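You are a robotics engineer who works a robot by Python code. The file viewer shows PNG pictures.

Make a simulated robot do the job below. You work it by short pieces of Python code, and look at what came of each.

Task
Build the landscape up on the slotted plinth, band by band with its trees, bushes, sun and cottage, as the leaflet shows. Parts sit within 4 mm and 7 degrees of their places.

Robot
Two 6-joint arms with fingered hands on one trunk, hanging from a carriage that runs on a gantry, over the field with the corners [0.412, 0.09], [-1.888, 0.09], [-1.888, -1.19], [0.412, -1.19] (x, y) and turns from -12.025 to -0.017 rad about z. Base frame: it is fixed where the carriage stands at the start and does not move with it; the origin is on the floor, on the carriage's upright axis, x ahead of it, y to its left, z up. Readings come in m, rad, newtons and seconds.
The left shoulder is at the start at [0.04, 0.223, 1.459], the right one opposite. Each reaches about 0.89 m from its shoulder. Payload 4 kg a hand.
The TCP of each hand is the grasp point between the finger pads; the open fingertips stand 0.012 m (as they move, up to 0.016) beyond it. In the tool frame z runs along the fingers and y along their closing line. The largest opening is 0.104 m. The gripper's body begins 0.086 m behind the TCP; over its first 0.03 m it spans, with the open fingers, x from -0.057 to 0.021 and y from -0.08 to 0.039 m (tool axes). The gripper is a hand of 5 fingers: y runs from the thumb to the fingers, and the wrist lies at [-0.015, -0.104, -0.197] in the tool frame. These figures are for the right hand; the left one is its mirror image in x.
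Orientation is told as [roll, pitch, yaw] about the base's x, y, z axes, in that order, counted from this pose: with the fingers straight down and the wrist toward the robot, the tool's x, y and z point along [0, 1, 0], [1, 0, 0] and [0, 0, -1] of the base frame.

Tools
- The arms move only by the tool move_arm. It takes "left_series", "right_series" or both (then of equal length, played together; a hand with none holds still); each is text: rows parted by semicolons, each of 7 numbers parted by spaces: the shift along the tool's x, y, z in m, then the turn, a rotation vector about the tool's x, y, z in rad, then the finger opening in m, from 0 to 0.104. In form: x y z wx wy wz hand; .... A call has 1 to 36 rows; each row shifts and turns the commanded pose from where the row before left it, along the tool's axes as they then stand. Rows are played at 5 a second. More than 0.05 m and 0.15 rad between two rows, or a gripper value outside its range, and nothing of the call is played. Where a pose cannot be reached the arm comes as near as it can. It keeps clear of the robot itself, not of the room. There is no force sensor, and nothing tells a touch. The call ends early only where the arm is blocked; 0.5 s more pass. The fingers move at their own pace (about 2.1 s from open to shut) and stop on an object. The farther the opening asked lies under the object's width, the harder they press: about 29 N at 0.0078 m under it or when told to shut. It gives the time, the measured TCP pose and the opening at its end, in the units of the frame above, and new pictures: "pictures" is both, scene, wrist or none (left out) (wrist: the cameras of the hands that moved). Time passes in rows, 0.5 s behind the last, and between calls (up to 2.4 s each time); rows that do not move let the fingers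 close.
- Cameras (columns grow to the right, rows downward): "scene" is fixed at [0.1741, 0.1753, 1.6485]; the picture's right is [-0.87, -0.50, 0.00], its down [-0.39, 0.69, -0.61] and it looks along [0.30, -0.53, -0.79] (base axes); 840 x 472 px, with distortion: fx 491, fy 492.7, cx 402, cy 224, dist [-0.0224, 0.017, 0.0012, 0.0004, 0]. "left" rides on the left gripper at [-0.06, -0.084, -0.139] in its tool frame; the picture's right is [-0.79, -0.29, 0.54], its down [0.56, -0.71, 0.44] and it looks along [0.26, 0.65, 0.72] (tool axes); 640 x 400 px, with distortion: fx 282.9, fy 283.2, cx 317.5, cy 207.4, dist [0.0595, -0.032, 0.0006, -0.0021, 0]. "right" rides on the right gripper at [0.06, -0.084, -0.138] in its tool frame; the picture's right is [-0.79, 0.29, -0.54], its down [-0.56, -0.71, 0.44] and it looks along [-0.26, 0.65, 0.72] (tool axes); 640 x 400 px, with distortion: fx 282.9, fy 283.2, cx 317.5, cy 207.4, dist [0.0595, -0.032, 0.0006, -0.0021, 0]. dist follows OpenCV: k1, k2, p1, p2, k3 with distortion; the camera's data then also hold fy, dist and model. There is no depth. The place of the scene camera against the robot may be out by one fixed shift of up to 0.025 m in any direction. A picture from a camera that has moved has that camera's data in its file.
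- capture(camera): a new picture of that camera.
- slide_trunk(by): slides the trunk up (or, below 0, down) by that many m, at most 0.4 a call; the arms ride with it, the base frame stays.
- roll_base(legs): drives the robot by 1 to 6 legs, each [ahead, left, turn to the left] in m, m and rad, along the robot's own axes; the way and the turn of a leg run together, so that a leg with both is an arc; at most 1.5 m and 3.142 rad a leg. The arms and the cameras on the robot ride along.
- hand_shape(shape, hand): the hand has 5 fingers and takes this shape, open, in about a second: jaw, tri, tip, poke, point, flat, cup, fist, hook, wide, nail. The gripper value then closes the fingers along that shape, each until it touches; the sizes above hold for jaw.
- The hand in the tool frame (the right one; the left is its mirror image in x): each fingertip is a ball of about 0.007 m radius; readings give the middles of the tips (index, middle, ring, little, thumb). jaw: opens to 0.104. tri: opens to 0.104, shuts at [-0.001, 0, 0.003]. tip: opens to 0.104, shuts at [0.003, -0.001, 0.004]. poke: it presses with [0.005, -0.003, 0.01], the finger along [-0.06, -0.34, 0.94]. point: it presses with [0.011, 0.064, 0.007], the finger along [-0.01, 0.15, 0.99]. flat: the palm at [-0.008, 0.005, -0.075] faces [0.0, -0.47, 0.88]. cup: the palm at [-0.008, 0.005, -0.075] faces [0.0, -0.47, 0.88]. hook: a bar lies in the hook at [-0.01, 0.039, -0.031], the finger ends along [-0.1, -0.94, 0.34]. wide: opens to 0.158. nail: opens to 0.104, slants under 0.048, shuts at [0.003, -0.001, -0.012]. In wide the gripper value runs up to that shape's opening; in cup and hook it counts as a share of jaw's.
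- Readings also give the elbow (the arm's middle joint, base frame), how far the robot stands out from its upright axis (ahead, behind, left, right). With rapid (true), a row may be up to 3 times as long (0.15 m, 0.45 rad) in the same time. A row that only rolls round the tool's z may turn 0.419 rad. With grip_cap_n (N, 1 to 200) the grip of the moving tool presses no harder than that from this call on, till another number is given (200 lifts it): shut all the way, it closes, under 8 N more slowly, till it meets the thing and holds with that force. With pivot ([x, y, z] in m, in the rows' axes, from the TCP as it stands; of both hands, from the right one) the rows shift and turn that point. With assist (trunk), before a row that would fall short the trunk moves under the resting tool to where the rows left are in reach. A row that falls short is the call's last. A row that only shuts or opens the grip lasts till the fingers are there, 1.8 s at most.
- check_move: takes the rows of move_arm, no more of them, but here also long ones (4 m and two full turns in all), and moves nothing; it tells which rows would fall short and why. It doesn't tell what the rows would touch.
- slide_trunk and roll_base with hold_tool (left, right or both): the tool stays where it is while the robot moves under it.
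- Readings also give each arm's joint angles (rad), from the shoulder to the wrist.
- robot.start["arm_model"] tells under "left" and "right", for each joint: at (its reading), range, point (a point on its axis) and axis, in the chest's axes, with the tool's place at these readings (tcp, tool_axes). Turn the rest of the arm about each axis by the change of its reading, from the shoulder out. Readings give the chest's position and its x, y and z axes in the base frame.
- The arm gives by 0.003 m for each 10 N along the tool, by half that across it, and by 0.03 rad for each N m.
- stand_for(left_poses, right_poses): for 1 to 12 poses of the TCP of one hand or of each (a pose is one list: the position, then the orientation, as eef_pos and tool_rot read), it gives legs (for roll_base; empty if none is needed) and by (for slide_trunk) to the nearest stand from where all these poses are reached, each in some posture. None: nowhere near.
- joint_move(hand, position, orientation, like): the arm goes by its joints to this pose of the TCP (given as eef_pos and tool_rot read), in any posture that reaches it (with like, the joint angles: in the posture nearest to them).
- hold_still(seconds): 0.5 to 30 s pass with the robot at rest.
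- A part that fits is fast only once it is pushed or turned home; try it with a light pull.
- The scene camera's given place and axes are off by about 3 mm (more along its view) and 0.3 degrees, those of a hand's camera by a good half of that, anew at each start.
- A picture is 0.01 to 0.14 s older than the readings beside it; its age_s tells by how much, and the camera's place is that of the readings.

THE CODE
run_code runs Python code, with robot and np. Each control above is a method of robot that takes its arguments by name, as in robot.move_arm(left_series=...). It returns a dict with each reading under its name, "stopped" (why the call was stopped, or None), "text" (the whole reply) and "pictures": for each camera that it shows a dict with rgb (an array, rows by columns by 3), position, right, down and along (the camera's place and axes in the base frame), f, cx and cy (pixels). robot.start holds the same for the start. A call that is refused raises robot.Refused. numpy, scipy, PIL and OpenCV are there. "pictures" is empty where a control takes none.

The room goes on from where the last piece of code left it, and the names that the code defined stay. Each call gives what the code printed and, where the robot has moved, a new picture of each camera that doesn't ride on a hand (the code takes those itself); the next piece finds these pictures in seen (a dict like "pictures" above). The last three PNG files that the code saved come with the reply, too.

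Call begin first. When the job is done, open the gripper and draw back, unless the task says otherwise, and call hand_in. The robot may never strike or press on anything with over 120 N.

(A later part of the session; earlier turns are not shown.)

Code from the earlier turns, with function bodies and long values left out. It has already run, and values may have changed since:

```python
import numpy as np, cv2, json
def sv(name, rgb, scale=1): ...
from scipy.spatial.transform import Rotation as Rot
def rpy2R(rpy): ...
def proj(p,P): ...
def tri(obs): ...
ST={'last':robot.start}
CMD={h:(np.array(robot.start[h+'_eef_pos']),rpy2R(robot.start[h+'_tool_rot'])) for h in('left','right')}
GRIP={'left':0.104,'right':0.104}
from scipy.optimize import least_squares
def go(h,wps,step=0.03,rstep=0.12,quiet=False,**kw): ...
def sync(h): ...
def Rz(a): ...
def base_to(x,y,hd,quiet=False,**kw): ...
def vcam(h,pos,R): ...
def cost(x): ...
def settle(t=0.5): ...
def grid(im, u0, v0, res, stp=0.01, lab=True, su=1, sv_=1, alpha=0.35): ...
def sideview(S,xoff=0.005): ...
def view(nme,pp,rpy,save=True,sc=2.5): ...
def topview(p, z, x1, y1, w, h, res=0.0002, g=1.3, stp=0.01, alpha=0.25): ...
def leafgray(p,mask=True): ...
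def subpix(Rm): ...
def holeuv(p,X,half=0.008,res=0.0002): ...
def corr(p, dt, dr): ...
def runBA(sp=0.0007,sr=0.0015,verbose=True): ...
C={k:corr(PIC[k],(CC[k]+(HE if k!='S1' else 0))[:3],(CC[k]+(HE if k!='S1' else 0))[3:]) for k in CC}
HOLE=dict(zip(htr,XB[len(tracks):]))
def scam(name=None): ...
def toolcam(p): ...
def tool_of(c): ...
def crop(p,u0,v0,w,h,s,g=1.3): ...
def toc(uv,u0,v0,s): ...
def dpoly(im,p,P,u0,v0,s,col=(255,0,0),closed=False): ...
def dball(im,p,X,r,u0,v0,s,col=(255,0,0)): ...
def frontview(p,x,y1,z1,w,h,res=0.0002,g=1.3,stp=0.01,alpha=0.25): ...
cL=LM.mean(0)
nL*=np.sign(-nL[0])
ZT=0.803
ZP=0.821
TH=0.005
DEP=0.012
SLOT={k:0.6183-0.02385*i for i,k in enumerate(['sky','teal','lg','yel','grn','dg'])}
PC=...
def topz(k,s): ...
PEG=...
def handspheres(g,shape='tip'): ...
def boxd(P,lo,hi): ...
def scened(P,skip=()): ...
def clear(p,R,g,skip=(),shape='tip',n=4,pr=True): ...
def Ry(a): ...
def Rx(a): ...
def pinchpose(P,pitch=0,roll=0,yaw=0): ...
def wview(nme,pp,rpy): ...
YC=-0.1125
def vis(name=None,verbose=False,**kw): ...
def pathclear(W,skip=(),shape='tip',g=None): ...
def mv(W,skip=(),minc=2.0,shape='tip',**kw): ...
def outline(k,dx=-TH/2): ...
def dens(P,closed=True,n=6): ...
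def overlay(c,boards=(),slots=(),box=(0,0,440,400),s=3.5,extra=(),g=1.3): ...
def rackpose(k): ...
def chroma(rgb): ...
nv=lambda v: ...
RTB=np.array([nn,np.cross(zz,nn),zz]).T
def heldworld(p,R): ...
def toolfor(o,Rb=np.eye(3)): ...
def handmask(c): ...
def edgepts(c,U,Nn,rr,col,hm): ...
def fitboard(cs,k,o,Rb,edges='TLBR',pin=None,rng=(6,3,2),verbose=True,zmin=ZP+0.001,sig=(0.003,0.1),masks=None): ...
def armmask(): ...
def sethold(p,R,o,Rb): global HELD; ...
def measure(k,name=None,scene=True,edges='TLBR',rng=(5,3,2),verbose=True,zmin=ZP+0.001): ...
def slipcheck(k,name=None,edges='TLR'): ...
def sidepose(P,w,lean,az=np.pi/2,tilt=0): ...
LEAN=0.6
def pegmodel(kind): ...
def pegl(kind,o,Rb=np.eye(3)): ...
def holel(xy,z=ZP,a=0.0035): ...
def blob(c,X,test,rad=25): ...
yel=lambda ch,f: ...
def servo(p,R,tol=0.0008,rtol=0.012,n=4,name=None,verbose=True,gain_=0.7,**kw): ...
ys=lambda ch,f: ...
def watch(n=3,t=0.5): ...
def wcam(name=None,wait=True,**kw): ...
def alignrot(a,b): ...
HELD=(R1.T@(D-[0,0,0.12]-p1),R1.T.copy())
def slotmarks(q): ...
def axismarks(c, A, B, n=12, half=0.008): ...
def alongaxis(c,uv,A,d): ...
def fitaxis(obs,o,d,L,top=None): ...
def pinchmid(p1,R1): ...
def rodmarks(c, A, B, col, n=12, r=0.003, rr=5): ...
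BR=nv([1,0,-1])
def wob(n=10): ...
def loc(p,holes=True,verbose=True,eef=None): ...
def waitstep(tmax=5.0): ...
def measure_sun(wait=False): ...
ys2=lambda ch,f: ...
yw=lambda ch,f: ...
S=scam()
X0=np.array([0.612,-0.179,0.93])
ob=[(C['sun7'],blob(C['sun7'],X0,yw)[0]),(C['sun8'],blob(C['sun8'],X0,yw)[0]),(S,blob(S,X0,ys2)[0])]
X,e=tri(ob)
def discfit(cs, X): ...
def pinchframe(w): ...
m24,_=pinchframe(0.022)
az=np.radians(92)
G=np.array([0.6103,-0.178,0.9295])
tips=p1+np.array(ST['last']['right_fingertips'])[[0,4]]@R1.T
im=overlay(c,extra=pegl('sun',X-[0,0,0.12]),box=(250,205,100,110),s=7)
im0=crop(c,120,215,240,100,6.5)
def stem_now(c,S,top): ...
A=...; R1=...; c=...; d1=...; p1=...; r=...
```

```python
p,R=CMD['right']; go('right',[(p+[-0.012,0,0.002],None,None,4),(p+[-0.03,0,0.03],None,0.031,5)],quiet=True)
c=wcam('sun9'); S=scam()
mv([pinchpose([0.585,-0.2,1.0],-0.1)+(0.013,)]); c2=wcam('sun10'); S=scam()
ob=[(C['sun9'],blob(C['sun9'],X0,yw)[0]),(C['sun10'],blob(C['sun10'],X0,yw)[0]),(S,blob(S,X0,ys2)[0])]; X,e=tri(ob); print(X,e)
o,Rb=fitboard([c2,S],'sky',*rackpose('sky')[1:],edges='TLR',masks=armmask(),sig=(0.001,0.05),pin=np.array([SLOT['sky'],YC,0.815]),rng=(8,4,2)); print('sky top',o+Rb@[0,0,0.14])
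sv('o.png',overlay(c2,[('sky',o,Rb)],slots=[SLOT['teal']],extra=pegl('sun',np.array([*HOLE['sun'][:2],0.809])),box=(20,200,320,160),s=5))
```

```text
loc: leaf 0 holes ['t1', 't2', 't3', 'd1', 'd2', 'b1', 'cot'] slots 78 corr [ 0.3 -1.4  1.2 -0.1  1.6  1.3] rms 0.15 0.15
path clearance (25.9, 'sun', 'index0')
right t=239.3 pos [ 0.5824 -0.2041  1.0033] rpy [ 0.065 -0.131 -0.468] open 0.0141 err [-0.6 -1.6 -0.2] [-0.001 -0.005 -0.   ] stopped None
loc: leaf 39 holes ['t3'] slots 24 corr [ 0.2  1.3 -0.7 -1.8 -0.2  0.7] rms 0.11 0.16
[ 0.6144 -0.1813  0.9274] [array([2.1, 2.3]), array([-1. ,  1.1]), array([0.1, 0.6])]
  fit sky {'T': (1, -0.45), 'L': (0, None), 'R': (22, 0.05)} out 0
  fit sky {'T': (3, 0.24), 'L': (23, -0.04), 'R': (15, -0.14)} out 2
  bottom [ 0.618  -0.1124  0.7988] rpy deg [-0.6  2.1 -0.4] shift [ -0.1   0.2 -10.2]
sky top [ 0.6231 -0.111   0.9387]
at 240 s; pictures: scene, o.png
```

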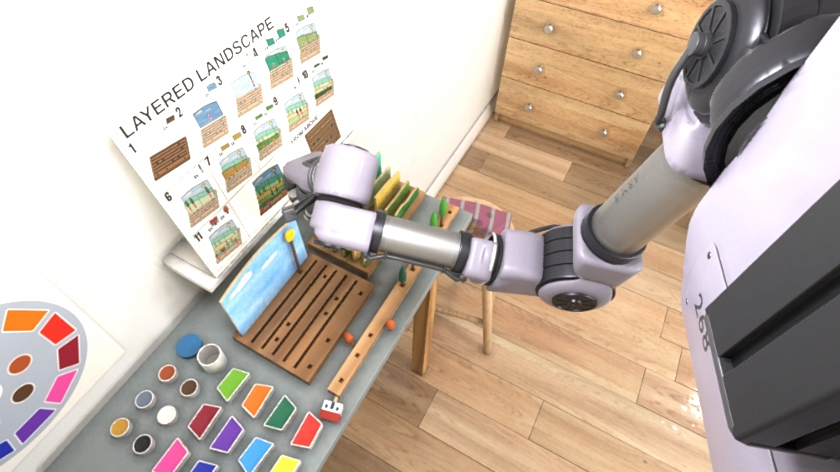

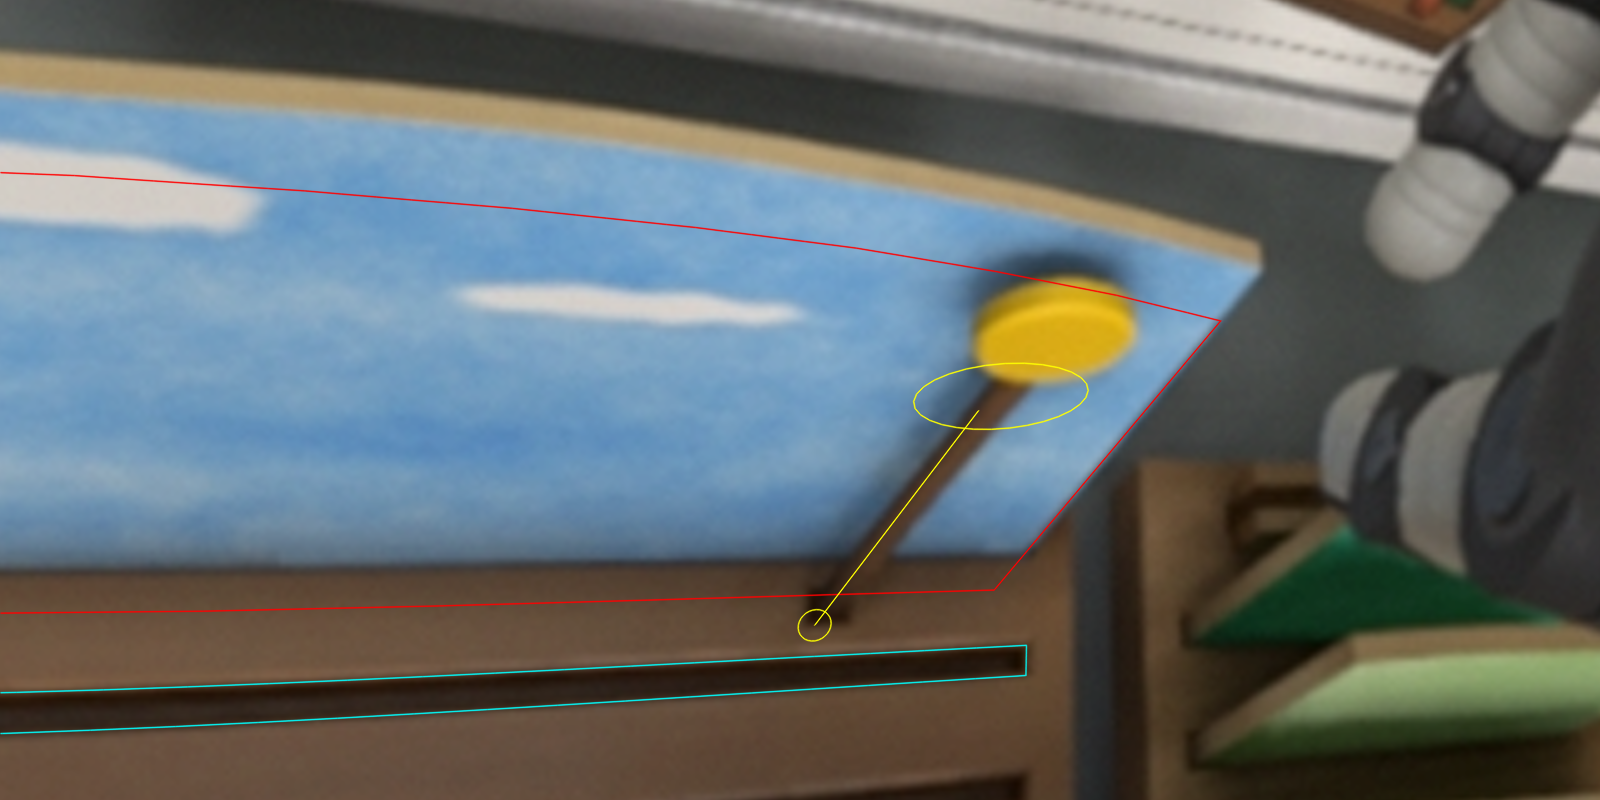

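```python
def placedfit(cs,k,pitch=0.0,y=None,rng=(5,3,2),edges='TLR',dz=0):
    xy=PC[k]['dest'] if y is None else np.array([PC[k]['dest'][0],y]); piv=np.array([*xy,0.815]); Rb=Ry(pitch); o=piv+Rb@[0,0,-0.006+dz]
    o,Rb=fitboard(cs,k,o,Rb,edges=edges,masks=armmask(),sig=(0.0015,0.04),pin=piv,rng=rng,zmin=ZP+0.003); return o,Rb
o,Rb=placedfit([c2,S],'sky',np.radians(4.3)); print('sky top',o+Rb@[0,0,0.14])
ob=[(C['sun10'],blob(C['sun10'],X0,yw)[0]),(S,blob(S,X0,ys2)[0])]; X,e=tri(ob); print(X,e)
sv('o.png',overlay(c2,[('sky',o,Rb)],slots=[SLOT['teal']],box=(20,200,320,160),s=5))
```

```text
fit sky {'T': (17, 0.14), 'L': (0, None), 'R': (24, 0.04)} out 4
  fit sky {'T': (4, -1.16), 'L': (26, -0.04), 'R': (14, -0.12)} out 19
  bottom [ 0.6185 -0.1122  0.8148] rpy deg [-0.4  2.5 -0.4] shift [-0.   0.3  5.8]
sky top [ 0.6245 -0.1112  0.9547]
[ 0.6146 -0.1815  0.9289] [array([0., 0.]), array([-0., -0.])]
at 240 s; pictures: o.png
```

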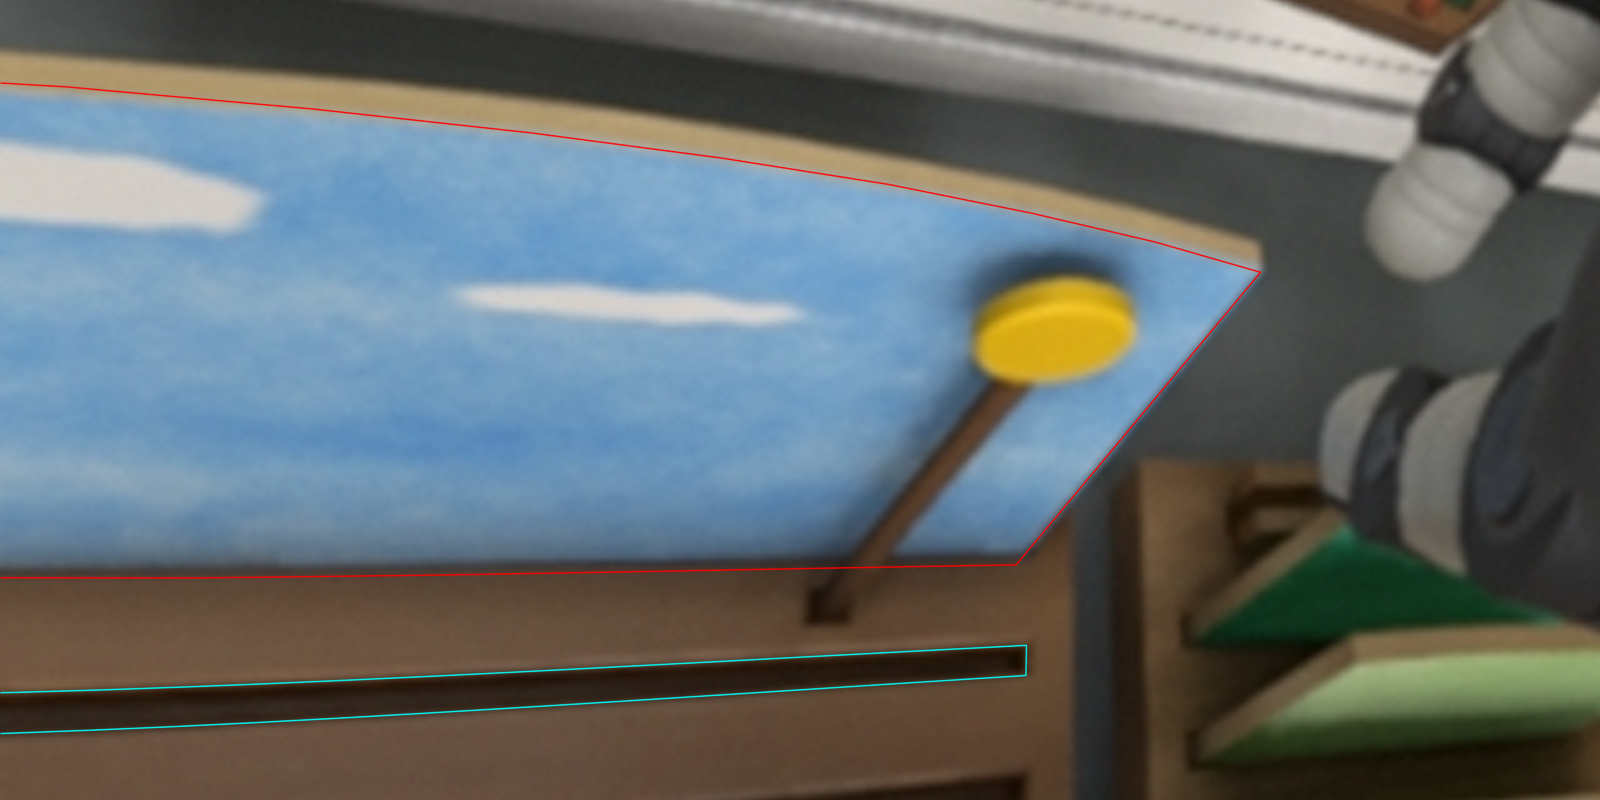

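```python
piv=np.array([SLOT['sky'],YC,0.815]); R4=Ry(np.radians(4.0)); oA=piv+R4@[0,0,-0.006]
def two(c,box,s,g):
    im=overlay(c,[('sky',oA,R4)],box=box,s=s,g=g); dpoly(im,c,dens(o+outline('sky')@Rb.T),box[0],box[1],s,(0,255,0)); return im
sv('o.png',np.hstack([two(S,(210,255,60,85),11,0.9),two(C['sun9'],(170,90,170,170),5.5,1.2)]))
```

```text
at 240 s; pictures: o.png
```

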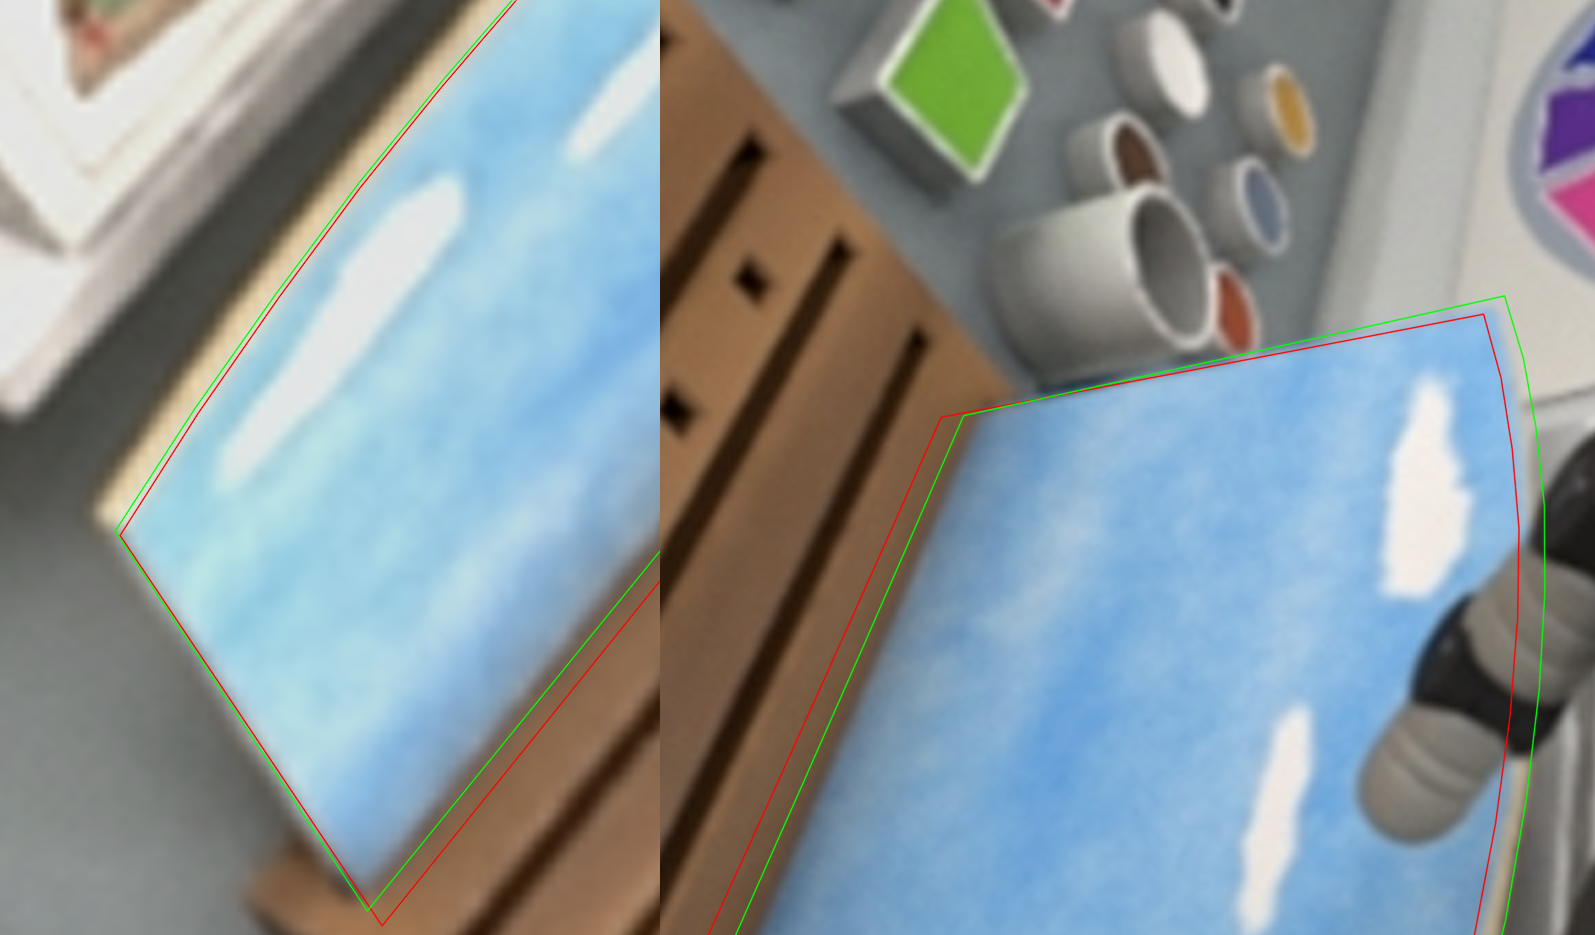

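```python
PIN=np.array([0.0023,-0.0008,0.0033])
PC['sky']['lean']=np.radians(3.6); PEG['sun']['lean']=np.array([0.0082,-0.0072])/0.115
_scened=scened
def scened(P,skip=()):
    D={'table':P[:,2]-ZT,'plinth':boxd(P,[0.4635,-0.2225,ZT],[0.632,-0.0025,ZP]),'rack':boxd(P,[0.489,-0.482,ZT],[0.637,-0.238,ZP]),'strip':boxd(P,[0.4055,-0.481,ZT],[0.430,-0.0105,0.817]),
       'ledge':boxd(P,[0.6495,-0.475,0.9375],[0.75,-0.015,0.953]),'leaflet':np.hypot(np.maximum((P-cL)@nL,0),np.maximum(0.953-P[:,2],0))+np.minimum((P-cL)@nL,0)*(P[:,2]>0.953)}
    for k,v in PC.items():
        if v['pos'] is None: continue
        s=np.clip(P[:,1]-v['pos'][1],-v['L']/2,v['L']/2); d=np.c_[np.abs(P[:,0]-v['pos'][0]-v.get('lean',0)*(np.minimum(P[:,2],v['top'].max())-0.815))-TH/2,np.abs(P[:,1]-v['pos'][1])-v['L']/2,P[:,2]-topz(k,s)]
        D[k]=np.linalg.norm(np.maximum(d,0),axis=1)+np.minimum(d.max(1),0)
    for k,v in PEG.items():
        if v['pos'] is None: continue
        Q=P[:,:2]-v['pos']-np.outer(np.minimum(P[:,2],0.94)-0.815,v.get('lean',[0,0])); rr=np.linalg.norm(Q,axis=1)
        if v['kind']=='sun':
            d=np.c_[np.abs(Q[:,0])-0.003,np.hypot(Q[:,1],P[:,2]-0.93)-0.011]
            D[k]=np.minimum(np.linalg.norm(np.maximum(d,0),axis=1)+np.minimum(d.max(1),0),np.hypot(rr,np.maximum(P[:,2]-0.92,0))-0.003)
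        else:
            zt={'t':0.909,'d':0.886,'b':0.841}[v['kind']]+v.get('dz',0); D[k]=np.min([np.hypot(rr,np.maximum(P[:,2]-(zt-a),0))-b for a,b in((0.003,0.003),(0.012,0.0055),(0.025,0.0075))],axis=0)
    return {k:d for k,d in D.items() if k not in skip}
HP=[None]
def pathclear(W,skip=(),shape='tip',g=None):
    p,R=CMD['right']; g=GRIP['right'] if g is None else g; worst=(1e9,)
    for w in W:
        p1=np.array(w[0]) if w[0] is not None else p; R1=w[1] if w[1] is not None else R; g1=w[2] if len(w)>2 and w[2] is not None else g
        rv=Rot.from_matrix(R.T@R1).as_rotvec(); n=max(2,int(np.linalg.norm(p1-p)/0.004),int(np.linalg.norm(rv)/0.05))
        for t in np.linspace(0,1,n+1)[1:]:
            pp,RR=p+(p1-p)*t,R@Rot.from_rotvec(rv*t).as_matrix(); gg=max(g,g1)
            worst=min(worst,clear(pp,RR,gg if gg>0 else GH[0],skip,shape,pr=False)[0])
            if HP[0] is not None:
                o,Rb=heldworld(pp,RR)
                for k,d in scened(o+HP[0][0]@Rb.T,skip).items(): worst=min(worst,(round(float((d-HP[0][1]).min()*1000),1),k,'held'))
        p,R,g=p1,R1,g1
    return worst
GH=[-0.002]
def boardpts(k):
    O=outline(k,0); P=dens(O,n=12); return np.vstack([P,dens([O[11],O[12]],False,40),dens([O[12],O[0]],False,20),dens([O[10],O[11]],False,20)]),0.0025
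def pick_pre(k,s,pitch,depth=0.010,g=0.012,dx=0.0):
    v=PC[k]; P=np.array([v['pos'][0]+dx,v['pos'][1]+s,float(topz(k,s))-depth]); a=np.radians(pitch)
    print('grip',P,end=' '); clear(*pinchpose(P,a),g,skip=[k])
    p,R=CMD['right']; zs=max(0.985,p[2]); up=pinchpose([min(P[0],0.585),P[1],zs],a)
    mv([(np.array([min(p[0],0.585),p[1],zs]),None,g),up,pinchpose(P+[0,0,depth+0.02],a)],skip=[])
    c=servo(*pinchpose(P+[0,0,depth+0.013],a),n=2,tol=0.001)
    sv('pre.png',overlay(c,[rackpose(k)],box=(130,215,280,150),s=4)); return P,a
def pick_do(k,P,a,capn=12):
    global HELD
    mv([pinchpose(P,a)],skip=[k],step=0.005,minc=-1.5,quiet=True); c=servo(*pinchpose(P,a),n=2,tol=0.001)
    r=go('right',[(None,None,0.0,4)],grip_cap_n=capn,quiet=True); c,(p1,R1)=vis(); CMD['right']=(p1,R1); r=ST['last']; print(r['right_opening'],r['right_fingertips'][0],r['right_fingertips'][4],'pinch',pinchmid(p1,R1))
    foot=np.array([*PC[k]['pos'],ZP-DEP]); pm=pinchmid(p1,R1); Rb=Ry(np.clip((pm[0]-foot[0])/(pm[2]-0.815),-0.05,0.05)); sethold(p1,R1,foot,Rb)
    im0=overlay(c,[(k,foot,Rb)],box=(130,215,280,150),s=4)
    dxx=np.clip(foot[0]-pm[0],-0.002,0.002)
    go('right',[(p1+[dxx,0,0.002],None,None,2),(p1+[dxx,0,0.012],None,None,4),(p1+[dxx,0,0.028],None,None,4)],quiet=True)
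    c,(p1,R1)=vis(); print('lag',np.round((p1-CMD['right'][0])*1000,1)); CMD['right']=(p1,R1); o,Rb=heldworld(p1,R1); r=ST['last']; print(r['right_opening'],r['right_fingertips'][0],r['right_fingertips'][4])
    sv('pick.png',np.vstack([im0,overlay(c,[(k,o,Rb)],box=(130,215,280,150),s=4)]))
for pitch in(-10,-15,-20):
    for g in (-0.002,0.009): print(pitch,g,end=' '); clear(*pinchpose([SLOT['teal'],YC+0.055,0.901],np.radians(pitch)),g)
base_to(0,0.07,0.35); settle(0.5); sync('right')
P,a=pick_pre('tealL',0.005,-15)
```

```text
-10 -0.002 [(4.8, 'sky', 'index1'), (29.7, 'leaflet', 'index1'), (30.5, 'ledge', 'index1'), (63.9, 'sun', 'little1')]
-10 0.009 [(1.4, 'sky', 'index1'), (26.3, 'leaflet', 'index1'), (27.0, 'ledge', 'index1'), (63.9, 'sun', 'little1')]
-15 -0.002 [(8.5, 'sky', 'middle1'), (33.2, 'leaflet', 'index1'), (34.2, 'ledge', 'index1'), (65.5, 'sun', 'little1')]
-15 0.009 [(5.3, 'sky', 'index0'), (29.9, 'leaflet', 'index1'), (30.8, 'ledge', 'index1'), (65.5, 'sun', 'little1')]
-20 -0.002 [(11.3, 'sky', 'index0'), (36.8, 'leaflet', 'middle1'), (37.8, 'ledge', 'middle1'), (67.1, 'sun', 'little1')]
-20 0.009 [(6.9, 'sky', 'index0'), (33.7, 'leaflet', 'index1'), (34.5, 'ledge', 'index1'), (67.1, 'sun', 'little1')]
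base [-0.0014  0.0703  0.3517] right [0.6006, -0.1266, 1.0037] [0.063, -0.133, -0.459]
grip [ 0.599  -0.4157  0.901 ] [(17.1, 'lgR', 'thumb0'), (24.3, 'leaflet', 'index1'), (25.3, 'ledge', 'index1'), (30.3, 'yelL', 'thumb0')]
path clearance (10.7, 'tealL', 'thumb0')
right t=245.0 pos [ 0.5974 -0.4157  0.9322] rpy [ 0.136 -0.269 -0.477] open 0.0109 err [-0.3  2.4 -1.9] [-0.002  0.002  0.005] stopped None
 servo 0 err mm [0.4 1.2 0. ] mrad [0.5 1.  3.5]
 servo 1 err mm [ 0.1 -0.3 -0.1] mrad [ 0.4 -0.2  3.2]
at 248 s; pictures: scene, pre.png
```

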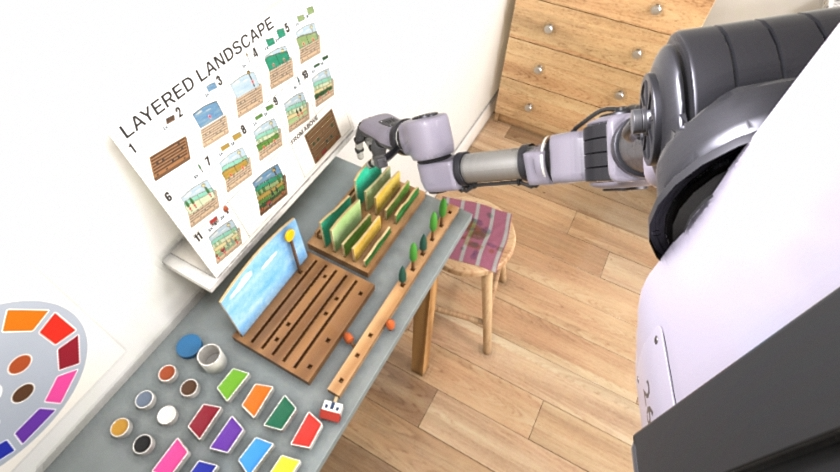

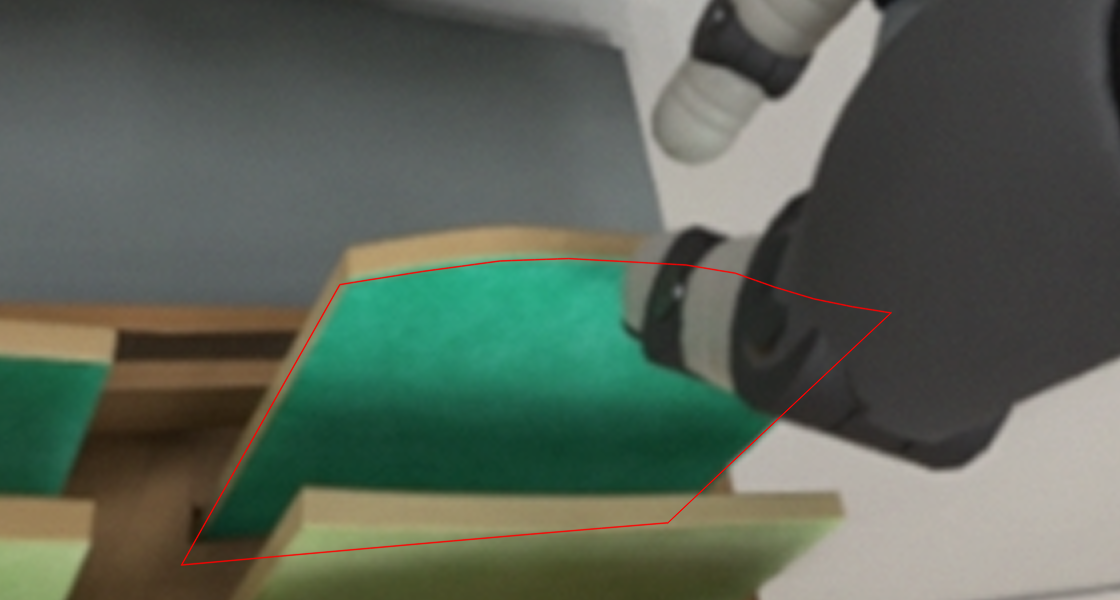

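```python
pick_do('tealL',P,a)
```

```text
path clearance (17.1, 'lgR', 'thumb0')
 servo 0 err mm [ 0.7  0.8 -0.4] mrad [ 2.7  1.4 -5.5]
 servo 1 err mm [-0.   0.3 -0.4] mrad [ 2.4  0.4 -5.4]
0.0009 [0.0054, 0.0051, 0.0039] [-0.0017, -0.008, 0.0019] pinch [ 0.5979 -0.4155  0.9005]
lag [ 0.2 -0.8 -0.8]
0.0009 [0.0054, 0.0051, 0.0039] [-0.0017, -0.008, 0.0019]
at 257 s; pictures: scene, pick.png
```

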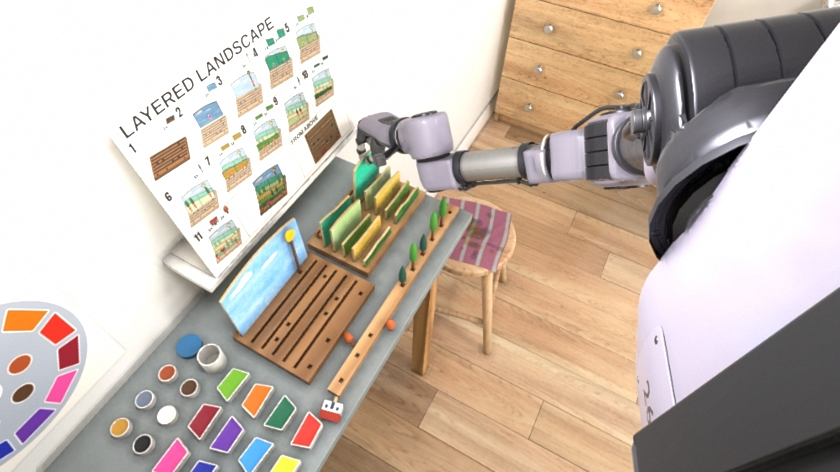

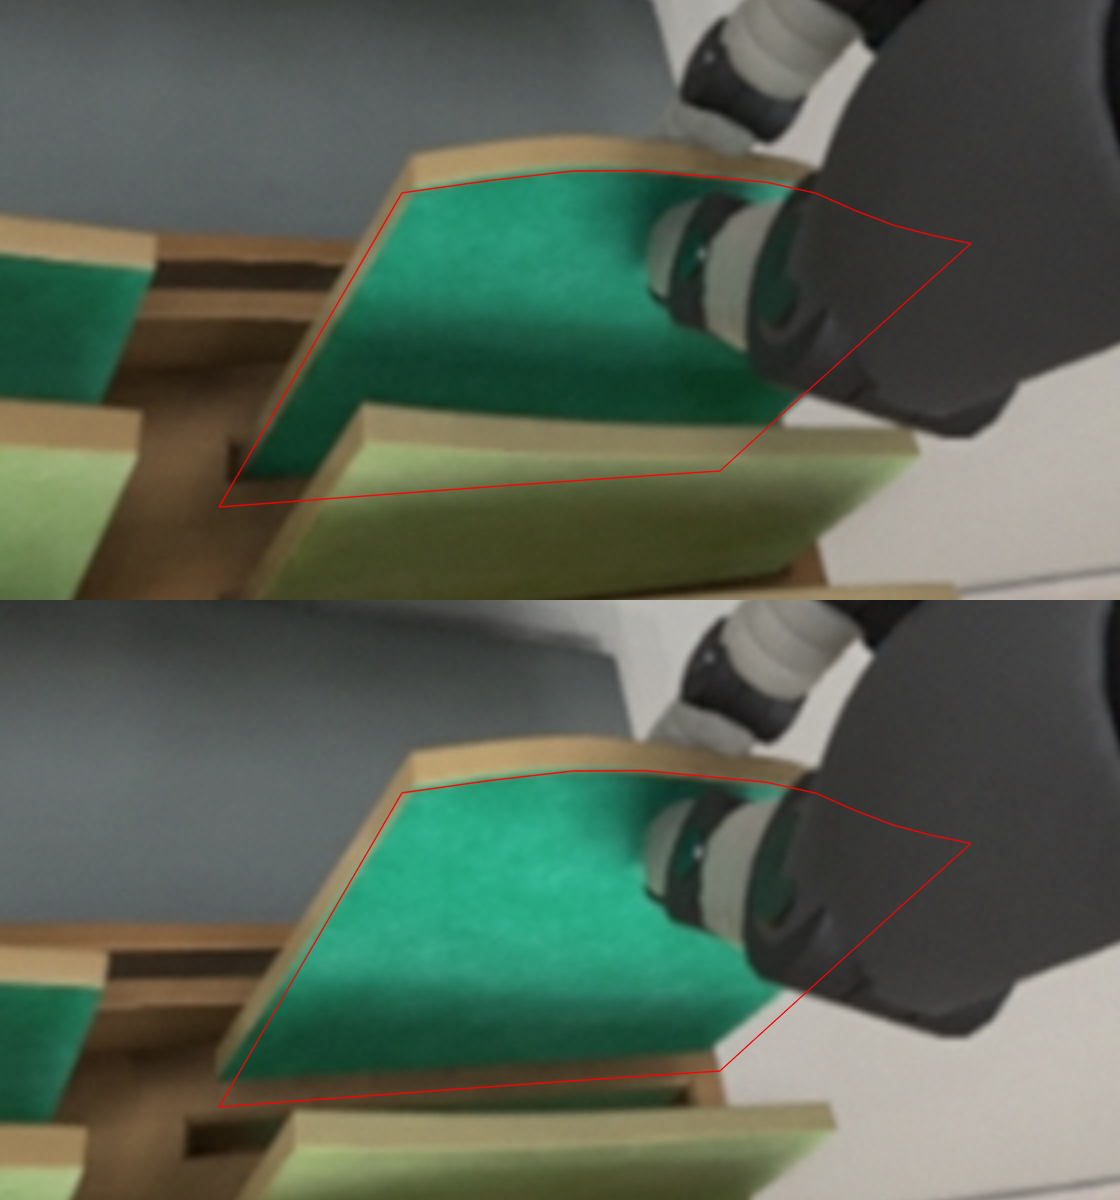

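```python
def carry(k,ytgt,zcarry=0.918,dxs=-0.004,zend=0.012,rng=(10,4,2)):
    PC[k]['pos']=None; HP[0]=boardpts(k)
    c,o,Rb=measure(k,scene=False,rng=rng); x=PC[k]['dest'][0]
    p,R=CMD['right']; W=[(p+[0,0,zcarry-o[2]],None)]
    W+=[toolfor([min(x+dxs,0.583),(o[1]*3+ytgt)/4,zcarry]),toolfor([min(x+dxs,0.583),ytgt,zcarry]),toolfor([x+dxs,ytgt,ZP+zend])]
    mv(W,step=0.016,minc=1.0,quiet=True)
def align(k,ytgt,z=0.005,n=4,tol=0.0006,pitch=0.0):
    tgt=np.array([PC[k]['dest'][0],ytgt,ZP+z]); Rt=Ry(pitch)
    c,o,Rb=measure(k,rng=(7,3,2))
    for i in range(n):
        e=o-tgt; ang=Rot.from_matrix(Rb@Rt.T).as_rotvec()
        if np.abs(e[:2]).max()<tol and abs(e[2])<0.002 and abs(ang[2])<0.012 and np.abs(ang).max()<0.02: break
        W=[toolfor(tgt,Rt)+(None,3)]; w=pathclear(W,skip=['plinth']); print('  clearance',w)
        if w[0]<-1.0: print('too close'); break
        go('right',W,quiet=True,step=0.005); c,o,Rb=measure(k,verbose=False); print('  bottom',o,np.round(np.degrees(Rot.from_matrix(Rb).as_euler('xyz')),1))
    sv('al.png',overlay(c,[(k,o,Rb)],[PC[k]['dest'][0]],box=(120,220,280,150),s=5.5)); return c,o,Rb
carry('tealL',-0.0635)
c,o,Rb=align('tealL',-0.0635)
```

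```text
loc: leaf 8 holes [] slots 0 corr [-0.6 -0.1 -0.5  0.3 -0.1  0. ] rms 0.07 None
  fit tealL {'T': (6, -0.18), 'L': (27, 0.03), 'B': (27, 0.02), 'R': (7, 0.1)} out 0
  bottom [ 0.6046 -0.4204  0.836 ] rpy deg [ 1.4 -2.9  0.6] shift [ 0.8 -1.4 -0.2]
path clearance (9.5, 'plinth', 'held')
loc: leaf 22 holes ['t1', 't2', 't3'] slots 25 corr [ 1.   0.2  0.1 -1.2  1.1  0.6] rms 0.13 0.23
  fit tealL {'T': (6, -0.08), 'L': (27, -0.01), 'B': (24, 0.02), 'R': (7, -0.08)} out 1
  bottom [ 0.5924 -0.0624  0.834 ] rpy deg [ 1.  -3.2 -3. ] shift [-0.9  0.7  1.1]
  clearance (4.1, 'sky', 'middle1')
  bottom [ 0.5942 -0.0624  0.8267] [-0.1 -0.4 -0.2]
  clearance (3.7, 'sky', 'middle1')
  bottom [ 0.5947 -0.0632  0.8255] [ 0.1  0.2 -0.2]
at 269 s; pictures: scene, al.png
```

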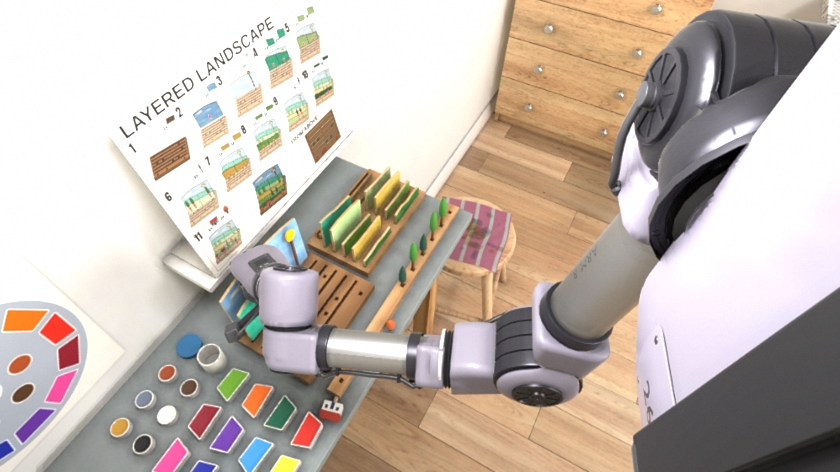

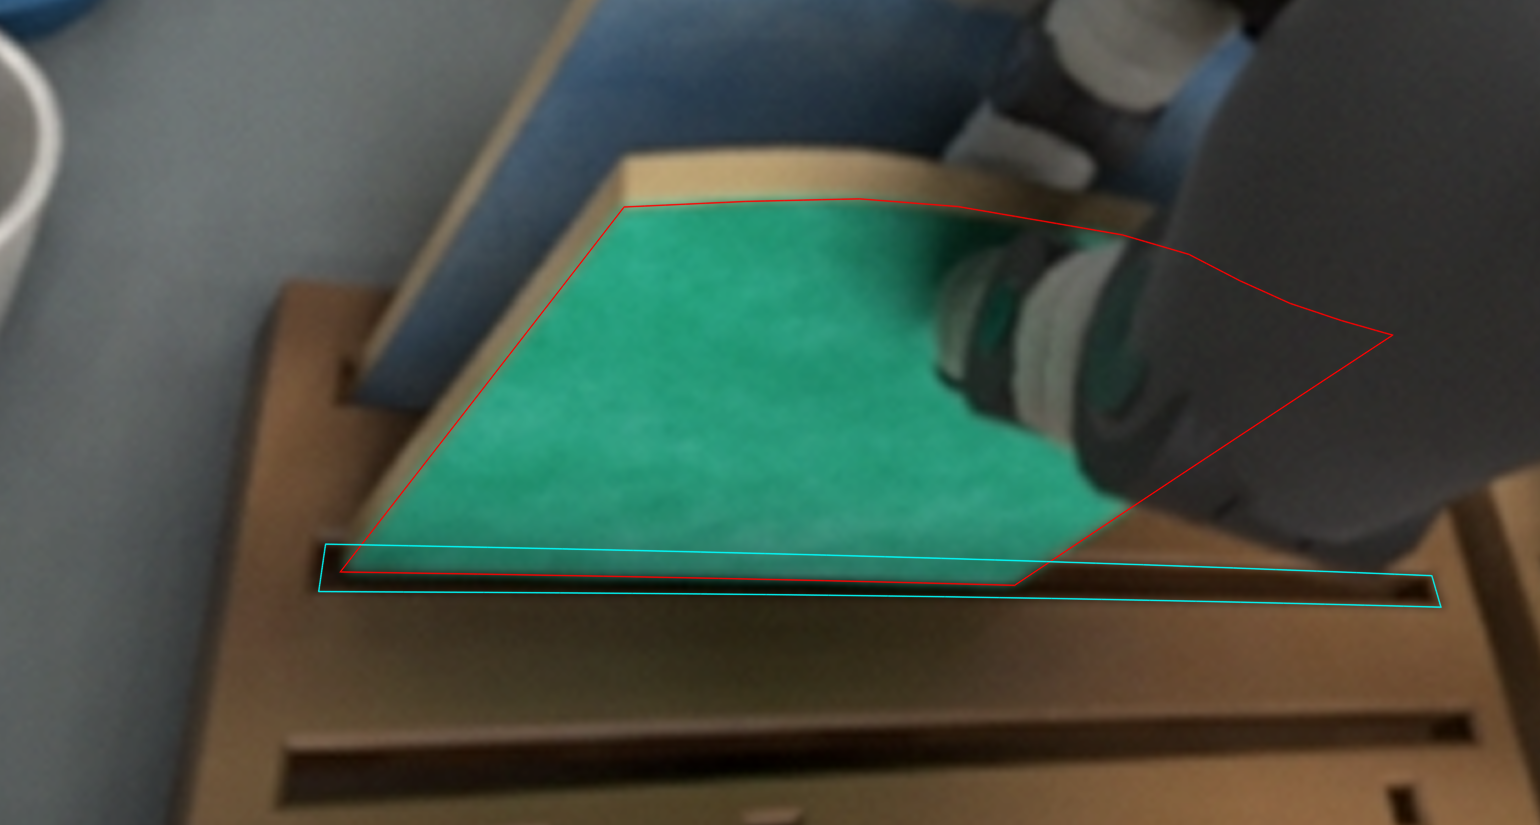

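```python
def insert(k,ytgt,yfin,gopen=0.009,pitch=0.0,retreat=True):
    x=PC[k]['dest'][0]; Rt=Ry(pitch)
    go('right',[toolfor([x,ytgt,ZP-0.005],Rt)+(None,4)],quiet=True); c,o,Rb=slipcheck(k); p1,R1=tool_of(c); lag=(p1-CMD['right'][0])[2]; o0,_=heldworld(p1,R1)
    if o[2]>ZP-0.002 or lag>0.003:
        sv('ins.png',overlay(c,[(k,o,Rb)],[x],box=(120,220,280,150),s=5.5)); raise RuntimeError('not in')
    CMD['right']=(p1,R1); sethold(p1,R1,o,Rb)
    go('right',[toolfor([x,yfin,ZP-0.008],Rt)+(None,2),toolfor([x,yfin,ZP-DEP-0.0005],Rt)+(None,3)],quiet=True); c,o,Rb=slipcheck(k); p1,R1=tool_of(c)
    im=overlay(c,[(k,o,Rb)],[x],box=(120,220,280,150),s=4)
    if o[2]>ZP-DEP+0.0035: sv('ins.png',im); raise RuntimeError('not down')
    go('right',[(None,None,gopen,4)],quiet=True); HP[0]=None; PC[k]['pos']=np.array([x,o[1]]); CMD['right']=(p1,R1)
    up=R1@RTB[:,2]
    mv([(p1+[0,0,0.010],None,None,3),(p1+[-0.004,0,0.022],None,None,2),(p1+[-0.05,0,0.05],None)],skip=[k],minc=-1,step=0.015,quiet=True)
    c=wcam(k+'_in',verbose=False); o,Rb=placedfit([c],k,0.0,y=o[1]); PC[k]['pos']=np.array([x,o[1]]); PC[k]['lean']=Rot.from_matrix(Rb).as_rotvec()[1]
    sv('ins.png',np.vstack([im,overlay(c,[(k,o,Rb)],[x],box=(100,170,280,150),s=4)]))
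insert('tealL',-0.0635,-0.0620)
```

```text
fit tealL {'T': (6, 0.02), 'L': (26, -0.01), 'R': (6, -0.01)} out 0
  bottom [ 0.5947 -0.0642  0.816 ] rpy deg [ 0.1 -0.7 -0.4] shift [-0.  -0.3 -0. ]
  hand-cmd mm [-0.8 -0.5  0. ] expected bottom [ 0.5938 -0.0637  0.816 ] tips [0.0054, 0.0051, 0.0039] [-0.0004, -0.0084, 0.0023]
  fit tealL {'T': (6, 0.01), 'L': (24, 0.01), 'R': (5, -0.03)} out 0
  bottom [ 0.5954 -0.0619  0.8116] rpy deg [ 0.   0.5 -0.5] shift [ 0.1 -0.2  0.4]
  hand-cmd mm [1.7 0.3 2.7] expected bottom [ 0.5969 -0.062   0.8112] tips [0.0054, 0.0051, 0.0039] [-0.0004, -0.0084, 0.0023]
path clearance (-2.2, 'sky', 'index1')
Traceback (most recent call last):
  File "code75", line 16, in <module>
    insert('tealL',-0.0635,-0.0620)
    ~~~~~~^^^^^^^^^^^^^^^^^^^^^^^^^
  File "code75", line 13, in insert
    mv([(p1+[0,0,0.010],None,None,3),(p1+[-0.004,0,0.022],None,None,2),(p1+[-0.05,0,0.05],None)],skip=[k],minc=-1,step=0.015,quiet=True)
    ~~^^^^^^^^^^^^^^^^^^^^^^^^^^^^^^^^^^^^^^^^^^^^^^^^^^^^^^^^^^^^^^^^^^^^^^^^^^^^^^^^^^^^^^^^^^^^^^^^^^^^^^^^^^^^^^^^^^^^^^^^^^^^^^^^^^
  File "code34", line 22, in mv
    if w[0]<minc: raise RuntimeError('too close')
                  ^^^^^^^^^^^^^^^^^^^^^^^^^^^^^^^
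RuntimeError: too close
at 274 s; pictures: scene
```

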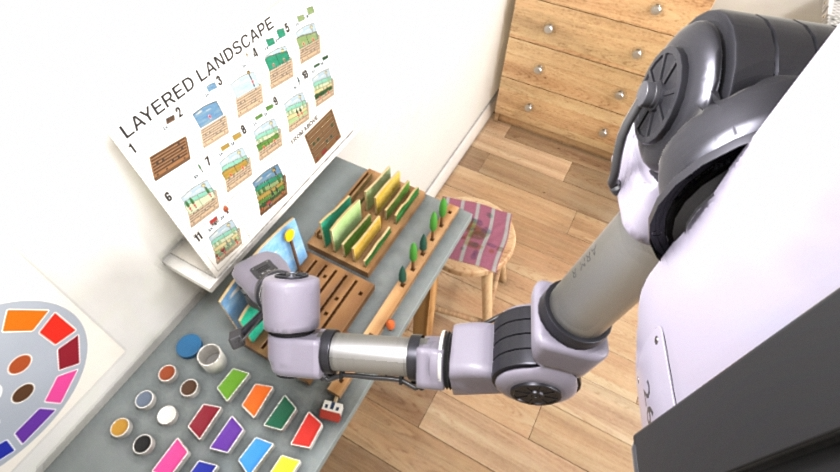

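```python
c,(p1,R1)=vis(); CMD['right']=(p1,R1); print(pinchmid(p1,R1),ST['last']['right_fingertips'][0],ST['last']['right_fingertips'][4]); clear(p1,R1,0.009,skip=['tealL'])
def retreat(k,y,minc=-1.5):
    c,(p1,R1)=vis(); CMD['right']=(p1,R1); x=PC[k]['dest'][0]; dx=x-0.0005-pinchmid(p1,R1)[0]; dx=np.clip(dx,-0.002,0.001)
    mv([(p1+[dx,0,0.002],None,None,1),(p1+[dx,0,0.014],None,None,3),(p1+[dx-0.002,0,0.023],None,None,2),(p1+[-0.05,0,0.05],None)],skip=[k],minc=minc,step=0.015,quiet=True)
    c=wcam(k+'_in',verbose=False); o,Rb=placedfit([c],k,0.0,y=y); PC[k]['pos']=np.array([x,o[1]]); PC[k]['lean']=Rot.from_matrix(Rb).as_rotvec()[1]
    sv('in.png',overlay(c,[(k,o,Rb)],[x],box=(100,150,280,170),s=5))
retreat('tealL',-0.062)
```

```text
[ 0.5956 -0.0554  0.8988] [0.0062, 0.0098, 0.0041] [-0.0011, -0.0113, 0.0018]
[(-1.4, 'sky', 'index1'), (24.3, 'leaflet', 'index1'), (24.3, 'ledge', 'index1'), (64.5, 'sun', 'little1')]
path clearance (-0.7, 'sky', 'index1')
  fit tealL {'T': (18, -0.03), 'L': (24, 0.02), 'R': (3, -0.06)} out 0
  bottom [ 0.5945 -0.0606  0.8099] rpy deg [ 1.   0.8 -0.3] shift [0.2 1.3 0.9]
at 278 s; pictures: scene, in.png
```

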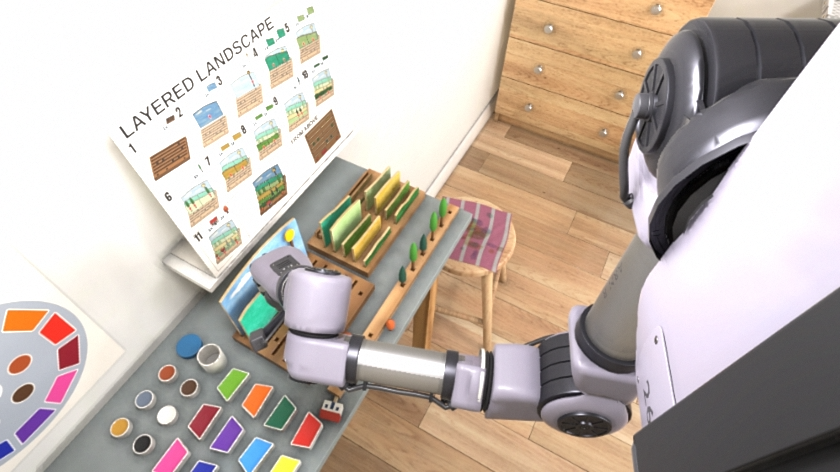

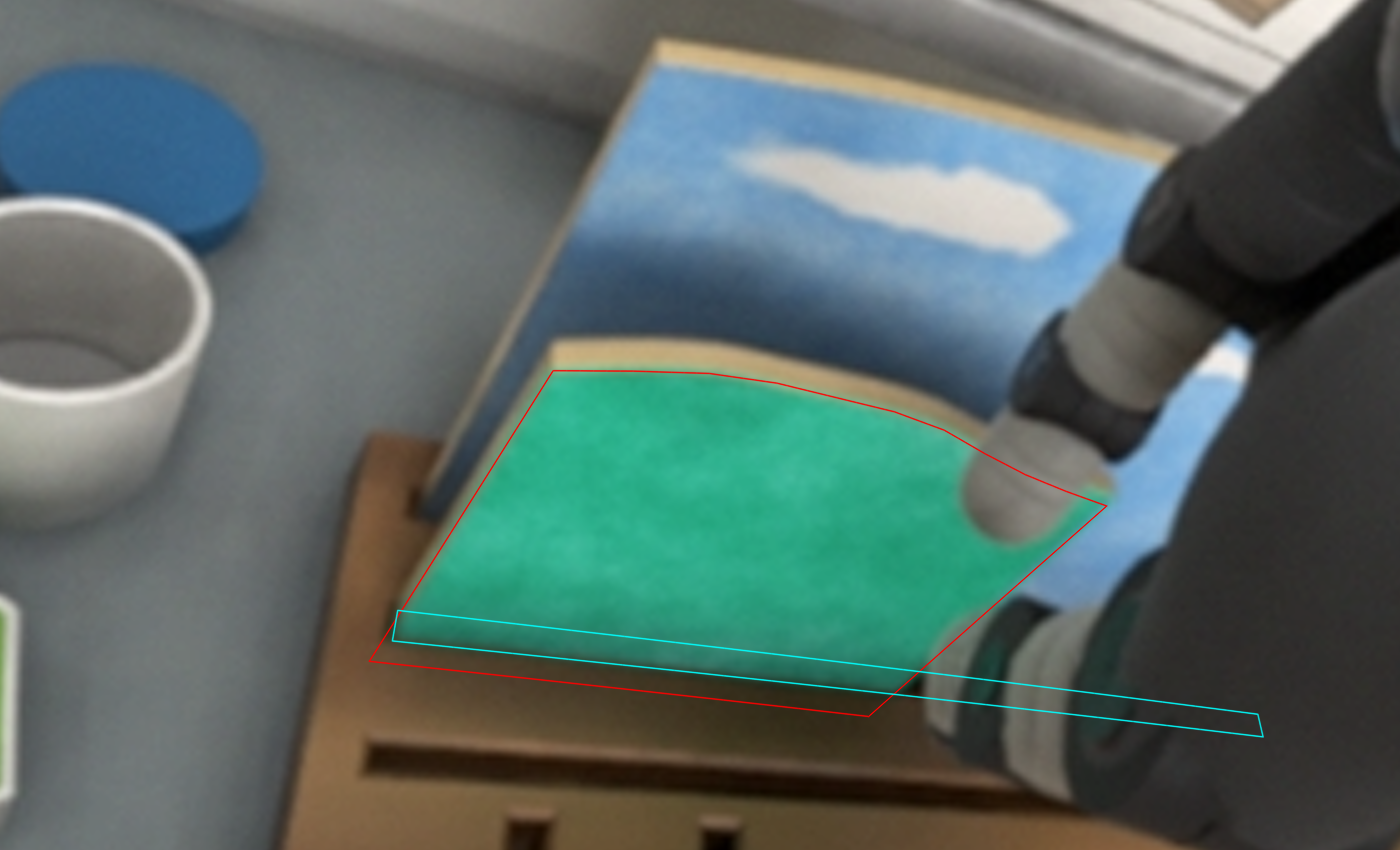

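```python
def frontlook(name,P=(0.50,-0.21,0.96),rpy=(0,-0.45,0)):
    mv([(np.array(P),rpy2R(rpy))],quiet=True,minc=8); return wcam(name,verbose=True)
c=frontlook('f1'); S=scam()
o,Rb=placedfit([c,C['tealL_in'],S],'tealL',0.01,y=-0.062)
os_,Rs_=placedfit([c,C['tealL_in']],'sky',0.06)
sv('o.png',overlay(c,[('tealL',o,Rb),('sky',os_,Rs_)],[SLOT['teal']],box=(40,90,300,230),s=5))
```

```text
path clearance (46.2, 'tealL', 'index0')
loc: leaf 46 holes ['t1', 't2', 't3', 'd1', 'd2'] slots 59 corr [ 0.1 -0.9 -0.5 -1.  -0.4  1.3] rms 0.09 0.15
  fit tealL {'T': (22, -0.05), 'L': (23, -0.12), 'R': (14, -0.55)} out 14
  fit tealL {'T': (18, -0.15), 'L': (25, -0.05), 'R': (2, -0.24)} out 0
  fit tealL {'T': (27, 0.34), 'L': (19, -0.75), 'R': (24, -0.2)} out 6
  bottom [ 0.5954 -0.0613  0.8116] rpy deg [ 0.3 -0.4 -0.3] shift [0.8 0.7 2.6]
  fit sky {'T': (22, -0.19), 'L': (8, 0.03), 'R': (26, -0.0)} out 5
  fit sky {'T': (10, 0.17), 'L': (20, 0.11), 'R': (0, None)} out 6
  bottom [ 0.6181 -0.1133  0.8119] rpy deg [-0.2  3.1 -0.4] shift [-0.1 -0.7  2.9]
at 280 s; pictures: scene, o.png
```

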